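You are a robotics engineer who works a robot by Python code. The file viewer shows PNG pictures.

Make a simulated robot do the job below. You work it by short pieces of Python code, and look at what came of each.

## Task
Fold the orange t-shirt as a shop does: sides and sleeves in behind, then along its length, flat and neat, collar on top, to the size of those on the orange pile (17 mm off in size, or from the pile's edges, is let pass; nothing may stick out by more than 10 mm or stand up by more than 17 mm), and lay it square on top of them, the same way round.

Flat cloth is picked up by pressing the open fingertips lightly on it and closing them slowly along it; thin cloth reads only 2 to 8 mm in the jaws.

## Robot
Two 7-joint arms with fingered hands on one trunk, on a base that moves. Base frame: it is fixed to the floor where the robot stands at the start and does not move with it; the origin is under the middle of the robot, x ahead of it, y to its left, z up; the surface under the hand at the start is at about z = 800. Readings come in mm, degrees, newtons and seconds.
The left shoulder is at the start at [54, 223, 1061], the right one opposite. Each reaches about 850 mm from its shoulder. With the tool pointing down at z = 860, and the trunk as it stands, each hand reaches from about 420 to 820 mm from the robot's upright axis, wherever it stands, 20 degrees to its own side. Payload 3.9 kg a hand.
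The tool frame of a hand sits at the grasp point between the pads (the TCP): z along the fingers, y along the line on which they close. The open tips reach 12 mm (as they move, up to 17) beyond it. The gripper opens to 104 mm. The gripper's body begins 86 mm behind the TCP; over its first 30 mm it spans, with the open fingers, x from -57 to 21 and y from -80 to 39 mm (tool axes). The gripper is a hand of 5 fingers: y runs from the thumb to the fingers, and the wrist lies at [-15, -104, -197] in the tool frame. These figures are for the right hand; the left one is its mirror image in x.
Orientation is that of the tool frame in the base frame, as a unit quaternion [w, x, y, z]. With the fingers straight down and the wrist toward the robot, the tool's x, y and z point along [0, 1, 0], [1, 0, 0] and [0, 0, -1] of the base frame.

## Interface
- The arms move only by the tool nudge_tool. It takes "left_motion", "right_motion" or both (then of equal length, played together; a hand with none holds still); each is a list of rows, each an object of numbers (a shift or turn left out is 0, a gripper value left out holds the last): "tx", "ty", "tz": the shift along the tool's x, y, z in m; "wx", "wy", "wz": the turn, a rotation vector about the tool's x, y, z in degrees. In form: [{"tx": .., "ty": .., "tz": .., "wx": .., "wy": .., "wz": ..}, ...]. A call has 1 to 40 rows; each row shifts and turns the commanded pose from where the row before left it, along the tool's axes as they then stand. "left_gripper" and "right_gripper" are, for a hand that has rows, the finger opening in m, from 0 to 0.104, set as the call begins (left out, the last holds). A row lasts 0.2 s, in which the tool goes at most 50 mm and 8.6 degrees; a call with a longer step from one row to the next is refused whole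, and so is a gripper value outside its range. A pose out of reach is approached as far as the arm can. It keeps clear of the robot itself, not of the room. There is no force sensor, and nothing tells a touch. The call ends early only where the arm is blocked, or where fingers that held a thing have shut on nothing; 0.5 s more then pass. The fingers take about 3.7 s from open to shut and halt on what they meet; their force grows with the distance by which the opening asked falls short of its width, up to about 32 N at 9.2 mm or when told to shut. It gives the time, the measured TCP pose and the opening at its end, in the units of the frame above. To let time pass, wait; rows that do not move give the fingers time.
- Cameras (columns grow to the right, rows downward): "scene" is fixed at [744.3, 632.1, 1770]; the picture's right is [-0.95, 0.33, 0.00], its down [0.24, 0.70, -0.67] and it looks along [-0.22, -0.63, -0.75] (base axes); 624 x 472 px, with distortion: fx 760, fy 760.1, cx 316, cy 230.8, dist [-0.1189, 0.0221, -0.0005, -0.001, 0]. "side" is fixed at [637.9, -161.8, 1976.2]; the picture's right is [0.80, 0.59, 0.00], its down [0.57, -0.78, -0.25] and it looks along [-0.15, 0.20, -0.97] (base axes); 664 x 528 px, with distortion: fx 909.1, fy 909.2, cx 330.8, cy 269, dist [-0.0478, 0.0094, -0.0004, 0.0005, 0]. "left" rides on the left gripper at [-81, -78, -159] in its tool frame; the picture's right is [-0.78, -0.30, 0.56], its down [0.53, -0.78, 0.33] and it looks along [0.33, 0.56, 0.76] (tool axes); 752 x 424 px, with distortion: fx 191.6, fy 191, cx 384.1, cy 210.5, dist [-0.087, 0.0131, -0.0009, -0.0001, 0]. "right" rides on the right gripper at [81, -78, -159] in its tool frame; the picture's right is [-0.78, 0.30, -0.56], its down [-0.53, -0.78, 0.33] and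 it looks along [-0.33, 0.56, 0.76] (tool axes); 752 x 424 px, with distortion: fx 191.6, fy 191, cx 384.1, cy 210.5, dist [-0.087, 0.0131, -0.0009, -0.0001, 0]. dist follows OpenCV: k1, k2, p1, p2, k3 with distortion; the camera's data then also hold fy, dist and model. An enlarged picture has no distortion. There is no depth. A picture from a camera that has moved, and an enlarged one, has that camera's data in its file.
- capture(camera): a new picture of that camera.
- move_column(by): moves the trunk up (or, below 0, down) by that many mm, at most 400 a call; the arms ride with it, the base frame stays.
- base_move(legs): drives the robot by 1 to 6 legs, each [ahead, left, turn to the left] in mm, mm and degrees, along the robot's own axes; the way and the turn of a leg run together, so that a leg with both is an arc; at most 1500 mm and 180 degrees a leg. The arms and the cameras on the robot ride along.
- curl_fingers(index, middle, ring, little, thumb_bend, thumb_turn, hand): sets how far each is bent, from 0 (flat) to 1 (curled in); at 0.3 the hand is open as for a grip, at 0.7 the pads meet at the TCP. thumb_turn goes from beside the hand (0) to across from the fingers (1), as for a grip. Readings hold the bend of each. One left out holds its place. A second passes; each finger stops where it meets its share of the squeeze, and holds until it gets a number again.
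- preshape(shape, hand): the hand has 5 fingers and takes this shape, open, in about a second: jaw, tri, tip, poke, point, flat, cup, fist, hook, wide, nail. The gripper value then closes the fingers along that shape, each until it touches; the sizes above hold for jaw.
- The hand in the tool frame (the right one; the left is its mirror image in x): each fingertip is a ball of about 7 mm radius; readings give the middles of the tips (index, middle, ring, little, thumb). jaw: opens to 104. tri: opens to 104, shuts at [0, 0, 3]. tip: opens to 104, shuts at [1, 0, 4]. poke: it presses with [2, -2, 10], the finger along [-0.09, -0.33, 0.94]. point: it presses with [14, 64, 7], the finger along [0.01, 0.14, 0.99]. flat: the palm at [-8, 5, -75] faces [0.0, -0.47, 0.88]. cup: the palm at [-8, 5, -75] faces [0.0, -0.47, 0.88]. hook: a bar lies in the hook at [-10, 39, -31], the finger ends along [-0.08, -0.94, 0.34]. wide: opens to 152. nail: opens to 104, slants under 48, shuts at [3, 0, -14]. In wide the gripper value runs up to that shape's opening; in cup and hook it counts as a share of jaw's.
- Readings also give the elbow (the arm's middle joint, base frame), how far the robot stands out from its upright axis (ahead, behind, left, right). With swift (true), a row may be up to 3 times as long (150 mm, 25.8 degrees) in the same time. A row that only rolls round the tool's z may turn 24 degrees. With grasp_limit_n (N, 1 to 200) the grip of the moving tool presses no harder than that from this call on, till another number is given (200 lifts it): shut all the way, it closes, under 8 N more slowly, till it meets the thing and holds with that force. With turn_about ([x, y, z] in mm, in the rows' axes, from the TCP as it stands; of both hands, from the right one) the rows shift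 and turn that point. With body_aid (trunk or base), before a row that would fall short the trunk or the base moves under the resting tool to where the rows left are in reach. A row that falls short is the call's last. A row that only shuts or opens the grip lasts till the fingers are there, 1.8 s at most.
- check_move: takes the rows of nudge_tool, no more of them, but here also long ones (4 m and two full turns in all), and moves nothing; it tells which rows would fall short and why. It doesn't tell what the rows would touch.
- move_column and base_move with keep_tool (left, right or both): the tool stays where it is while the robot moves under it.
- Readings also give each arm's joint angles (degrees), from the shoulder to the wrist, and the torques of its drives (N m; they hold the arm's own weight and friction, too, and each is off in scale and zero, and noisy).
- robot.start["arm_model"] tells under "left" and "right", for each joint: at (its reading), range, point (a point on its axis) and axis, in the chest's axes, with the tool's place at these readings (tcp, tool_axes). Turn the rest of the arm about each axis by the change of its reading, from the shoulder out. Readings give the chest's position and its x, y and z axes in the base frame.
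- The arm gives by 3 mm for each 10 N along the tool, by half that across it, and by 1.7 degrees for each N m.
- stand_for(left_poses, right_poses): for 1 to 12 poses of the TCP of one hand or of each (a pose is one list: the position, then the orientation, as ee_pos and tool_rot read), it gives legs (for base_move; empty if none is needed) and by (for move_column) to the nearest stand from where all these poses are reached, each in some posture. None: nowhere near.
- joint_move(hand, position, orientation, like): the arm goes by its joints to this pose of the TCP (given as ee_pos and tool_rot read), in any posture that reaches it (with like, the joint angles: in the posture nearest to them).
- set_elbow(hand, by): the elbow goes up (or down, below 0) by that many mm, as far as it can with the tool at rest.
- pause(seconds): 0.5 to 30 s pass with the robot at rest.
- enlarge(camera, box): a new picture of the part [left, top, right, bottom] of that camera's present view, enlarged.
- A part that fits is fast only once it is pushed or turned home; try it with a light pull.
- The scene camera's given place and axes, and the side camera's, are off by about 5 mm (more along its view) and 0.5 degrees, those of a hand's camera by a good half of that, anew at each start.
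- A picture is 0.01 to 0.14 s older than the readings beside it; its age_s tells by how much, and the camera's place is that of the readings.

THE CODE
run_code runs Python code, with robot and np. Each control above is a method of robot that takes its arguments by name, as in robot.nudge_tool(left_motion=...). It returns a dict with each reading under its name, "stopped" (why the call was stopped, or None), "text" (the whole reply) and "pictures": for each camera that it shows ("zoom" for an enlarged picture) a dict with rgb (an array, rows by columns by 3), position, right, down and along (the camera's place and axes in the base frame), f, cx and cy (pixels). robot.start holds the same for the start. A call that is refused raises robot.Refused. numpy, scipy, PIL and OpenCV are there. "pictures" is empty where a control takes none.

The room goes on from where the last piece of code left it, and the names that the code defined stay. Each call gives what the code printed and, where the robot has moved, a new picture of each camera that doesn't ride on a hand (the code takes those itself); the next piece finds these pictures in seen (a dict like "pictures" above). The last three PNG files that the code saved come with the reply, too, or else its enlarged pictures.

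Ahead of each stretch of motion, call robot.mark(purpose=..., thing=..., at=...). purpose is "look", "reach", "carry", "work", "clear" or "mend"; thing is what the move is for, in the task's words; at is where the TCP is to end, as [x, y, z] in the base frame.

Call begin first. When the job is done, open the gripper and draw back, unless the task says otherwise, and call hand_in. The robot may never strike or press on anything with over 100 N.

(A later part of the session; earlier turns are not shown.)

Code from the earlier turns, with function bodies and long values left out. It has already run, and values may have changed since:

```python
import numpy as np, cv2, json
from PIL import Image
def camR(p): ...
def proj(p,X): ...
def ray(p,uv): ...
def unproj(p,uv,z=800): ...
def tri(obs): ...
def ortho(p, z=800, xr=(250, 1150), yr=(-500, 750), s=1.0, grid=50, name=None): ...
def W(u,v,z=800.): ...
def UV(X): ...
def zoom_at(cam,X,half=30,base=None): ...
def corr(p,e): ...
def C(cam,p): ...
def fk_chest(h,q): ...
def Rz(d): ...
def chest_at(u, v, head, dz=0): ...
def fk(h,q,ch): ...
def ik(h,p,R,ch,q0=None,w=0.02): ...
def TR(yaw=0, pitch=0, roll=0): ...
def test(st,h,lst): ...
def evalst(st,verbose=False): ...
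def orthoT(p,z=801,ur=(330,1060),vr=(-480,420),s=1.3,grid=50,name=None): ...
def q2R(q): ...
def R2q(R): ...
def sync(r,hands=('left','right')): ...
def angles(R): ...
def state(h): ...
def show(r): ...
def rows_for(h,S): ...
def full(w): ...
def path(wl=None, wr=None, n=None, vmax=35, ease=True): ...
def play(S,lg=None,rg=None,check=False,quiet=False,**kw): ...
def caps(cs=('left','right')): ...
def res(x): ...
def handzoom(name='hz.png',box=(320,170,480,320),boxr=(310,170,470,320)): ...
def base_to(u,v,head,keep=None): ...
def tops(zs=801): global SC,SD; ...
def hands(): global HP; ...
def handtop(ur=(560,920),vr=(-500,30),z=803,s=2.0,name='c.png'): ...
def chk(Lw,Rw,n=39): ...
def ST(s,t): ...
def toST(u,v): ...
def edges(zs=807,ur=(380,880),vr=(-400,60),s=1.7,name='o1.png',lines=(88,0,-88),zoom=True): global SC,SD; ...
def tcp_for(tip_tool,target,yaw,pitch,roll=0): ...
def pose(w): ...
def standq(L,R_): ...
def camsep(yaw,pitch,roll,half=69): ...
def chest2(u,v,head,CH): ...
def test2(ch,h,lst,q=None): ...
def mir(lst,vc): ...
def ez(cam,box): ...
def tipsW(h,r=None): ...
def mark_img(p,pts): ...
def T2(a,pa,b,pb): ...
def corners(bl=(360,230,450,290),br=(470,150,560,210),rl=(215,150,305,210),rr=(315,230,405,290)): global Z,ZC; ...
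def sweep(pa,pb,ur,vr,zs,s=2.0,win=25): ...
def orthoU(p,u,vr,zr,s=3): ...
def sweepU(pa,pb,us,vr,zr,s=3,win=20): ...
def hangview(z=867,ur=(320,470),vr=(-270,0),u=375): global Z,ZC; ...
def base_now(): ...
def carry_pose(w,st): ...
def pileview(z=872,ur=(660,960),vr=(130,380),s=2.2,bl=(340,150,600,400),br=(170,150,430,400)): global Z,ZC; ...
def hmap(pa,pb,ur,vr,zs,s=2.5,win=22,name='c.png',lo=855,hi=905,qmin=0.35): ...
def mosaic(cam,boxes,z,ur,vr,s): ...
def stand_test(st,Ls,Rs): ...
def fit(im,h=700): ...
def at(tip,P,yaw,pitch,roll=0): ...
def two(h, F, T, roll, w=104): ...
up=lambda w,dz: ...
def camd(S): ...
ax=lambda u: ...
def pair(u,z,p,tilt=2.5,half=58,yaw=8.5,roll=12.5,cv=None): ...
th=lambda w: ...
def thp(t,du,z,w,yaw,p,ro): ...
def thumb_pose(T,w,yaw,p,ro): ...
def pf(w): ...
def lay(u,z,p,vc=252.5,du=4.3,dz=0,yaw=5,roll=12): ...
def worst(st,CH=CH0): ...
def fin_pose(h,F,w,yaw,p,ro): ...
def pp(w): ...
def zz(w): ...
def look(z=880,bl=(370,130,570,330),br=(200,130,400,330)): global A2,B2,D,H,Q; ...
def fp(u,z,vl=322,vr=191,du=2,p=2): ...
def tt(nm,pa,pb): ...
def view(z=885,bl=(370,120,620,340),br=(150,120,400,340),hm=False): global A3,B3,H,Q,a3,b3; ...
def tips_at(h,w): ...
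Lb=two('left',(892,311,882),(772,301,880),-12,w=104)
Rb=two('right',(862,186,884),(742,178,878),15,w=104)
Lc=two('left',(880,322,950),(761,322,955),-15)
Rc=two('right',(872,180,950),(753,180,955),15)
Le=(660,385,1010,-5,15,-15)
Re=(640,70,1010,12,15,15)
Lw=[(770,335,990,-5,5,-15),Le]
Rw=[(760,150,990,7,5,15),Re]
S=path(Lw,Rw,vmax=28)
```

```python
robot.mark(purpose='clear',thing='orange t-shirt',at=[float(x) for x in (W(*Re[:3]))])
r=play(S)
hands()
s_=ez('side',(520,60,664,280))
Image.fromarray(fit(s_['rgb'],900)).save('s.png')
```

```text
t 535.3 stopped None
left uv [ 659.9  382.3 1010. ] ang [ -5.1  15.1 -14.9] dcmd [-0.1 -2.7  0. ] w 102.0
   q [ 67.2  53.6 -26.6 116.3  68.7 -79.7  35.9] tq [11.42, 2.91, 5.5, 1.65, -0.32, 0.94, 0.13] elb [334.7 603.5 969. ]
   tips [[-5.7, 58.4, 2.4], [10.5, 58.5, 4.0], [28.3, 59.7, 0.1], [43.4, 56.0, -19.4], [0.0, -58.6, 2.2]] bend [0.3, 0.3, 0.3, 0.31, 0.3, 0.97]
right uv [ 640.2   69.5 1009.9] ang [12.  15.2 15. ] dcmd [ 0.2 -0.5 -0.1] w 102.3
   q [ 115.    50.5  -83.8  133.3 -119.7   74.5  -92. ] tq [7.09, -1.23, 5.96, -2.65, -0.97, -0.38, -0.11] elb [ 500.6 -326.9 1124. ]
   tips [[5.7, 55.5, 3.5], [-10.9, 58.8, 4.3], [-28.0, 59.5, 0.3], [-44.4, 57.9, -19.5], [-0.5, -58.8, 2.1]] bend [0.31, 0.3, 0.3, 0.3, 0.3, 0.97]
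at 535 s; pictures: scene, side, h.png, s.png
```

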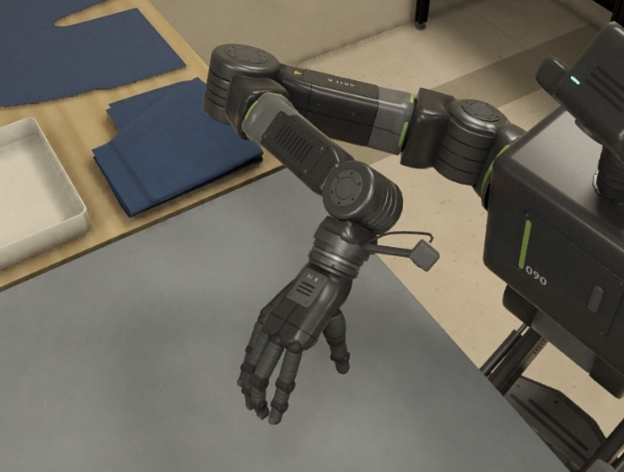

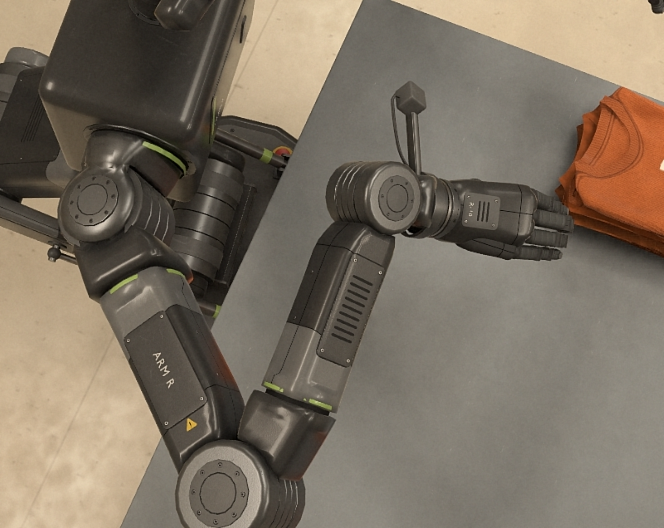

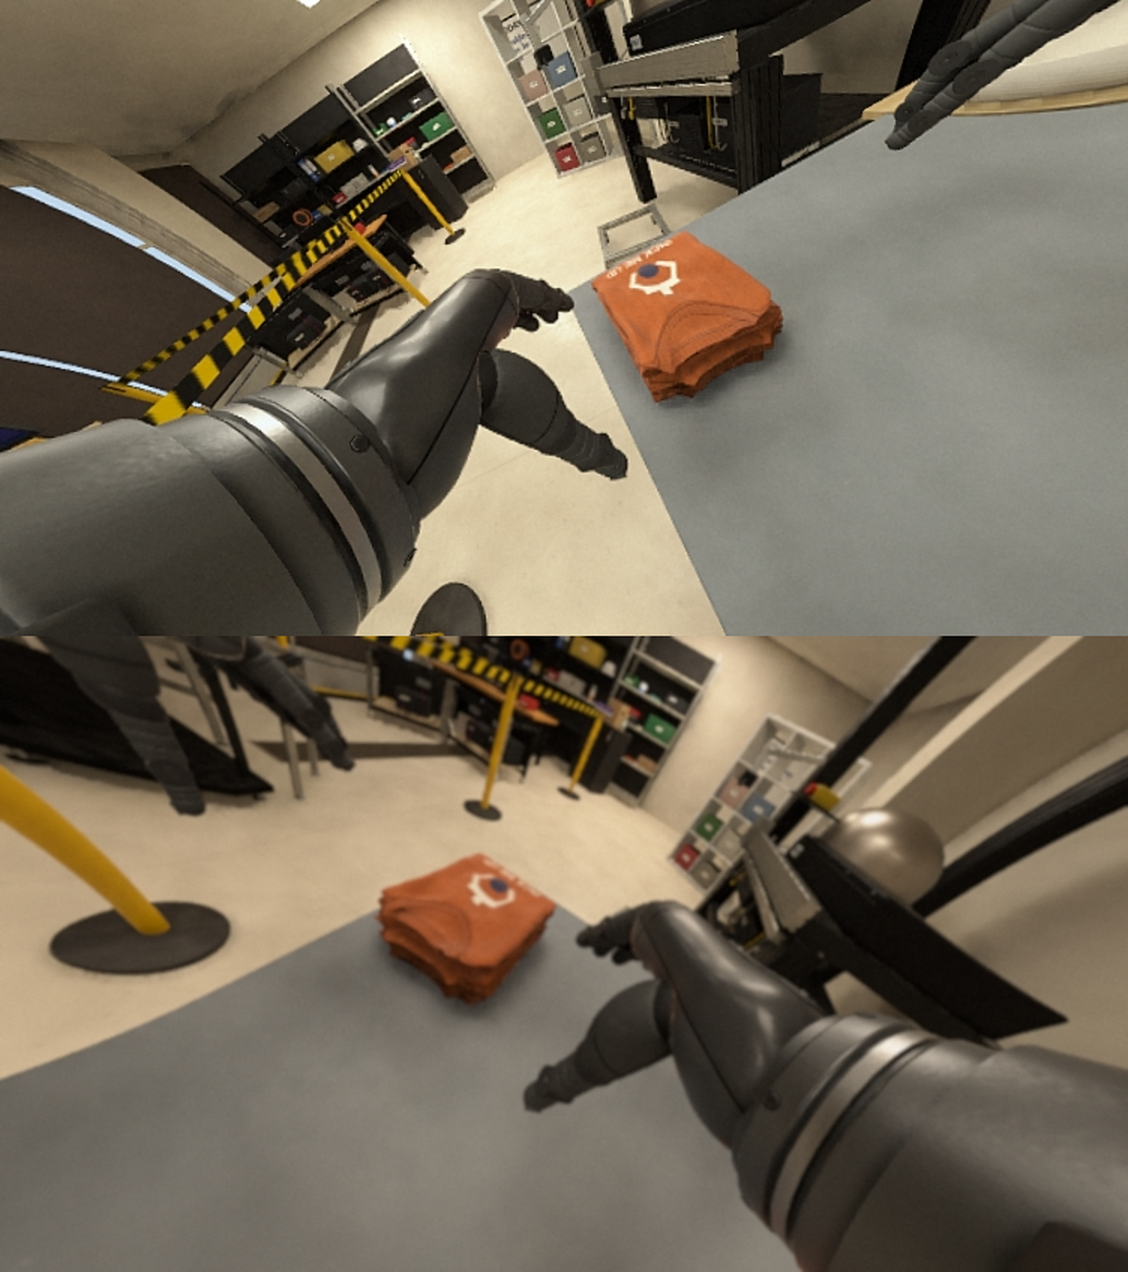

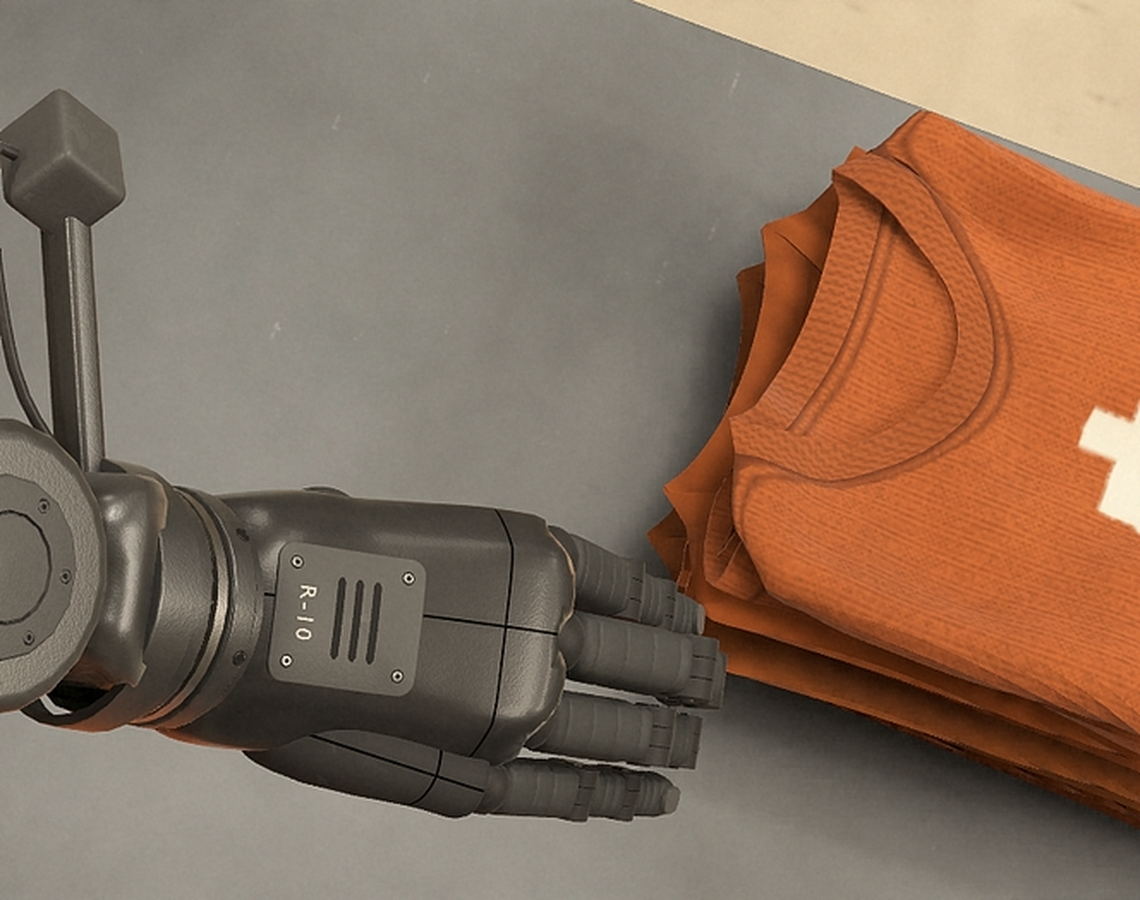

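```python
a=ez('left',(380,140,535,280)); b=ez('right',(240,130,385,255))
Image.fromarray(np.hstack([fit(a['rgb'],800),fit(b['rgb'],800)])).save('z.png')
Aa=C('left',a);Bb=C('right',b)
Image.fromarray(np.hstack([np.array(orthoT(p,z=885,ur=(660,960),vr=(130,370),s=3.2,grid=20)) for p in (Aa,Bb)])).save('o1.png')
```

```text
at 535 s; pictures: o1.png
```

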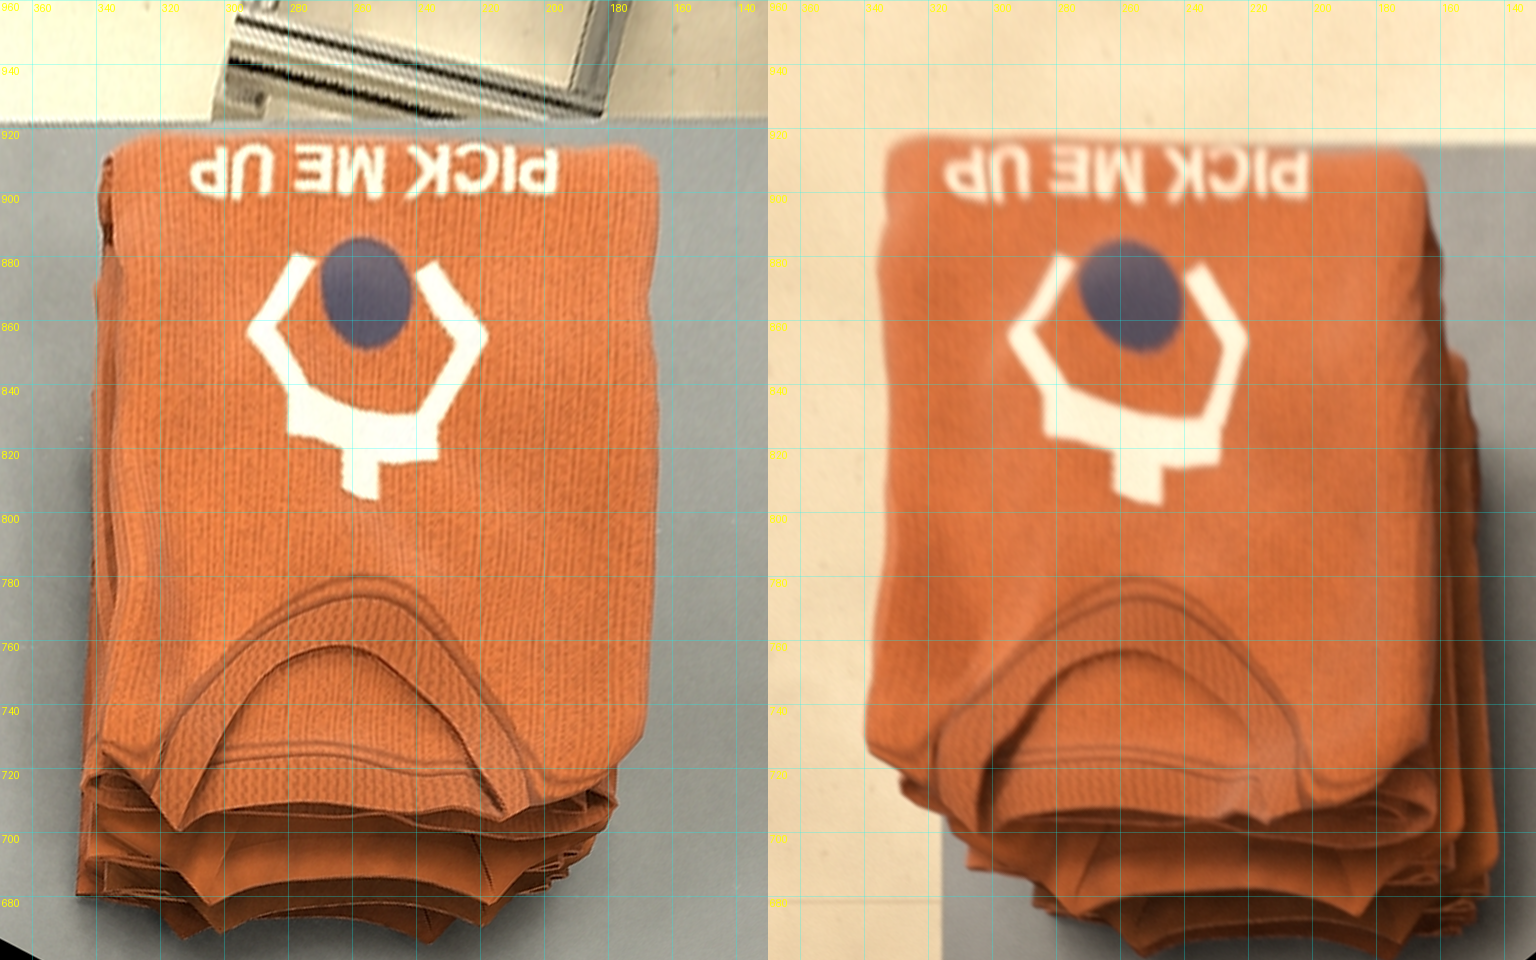

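Request:
hand_in()

```text
Handed in.
```

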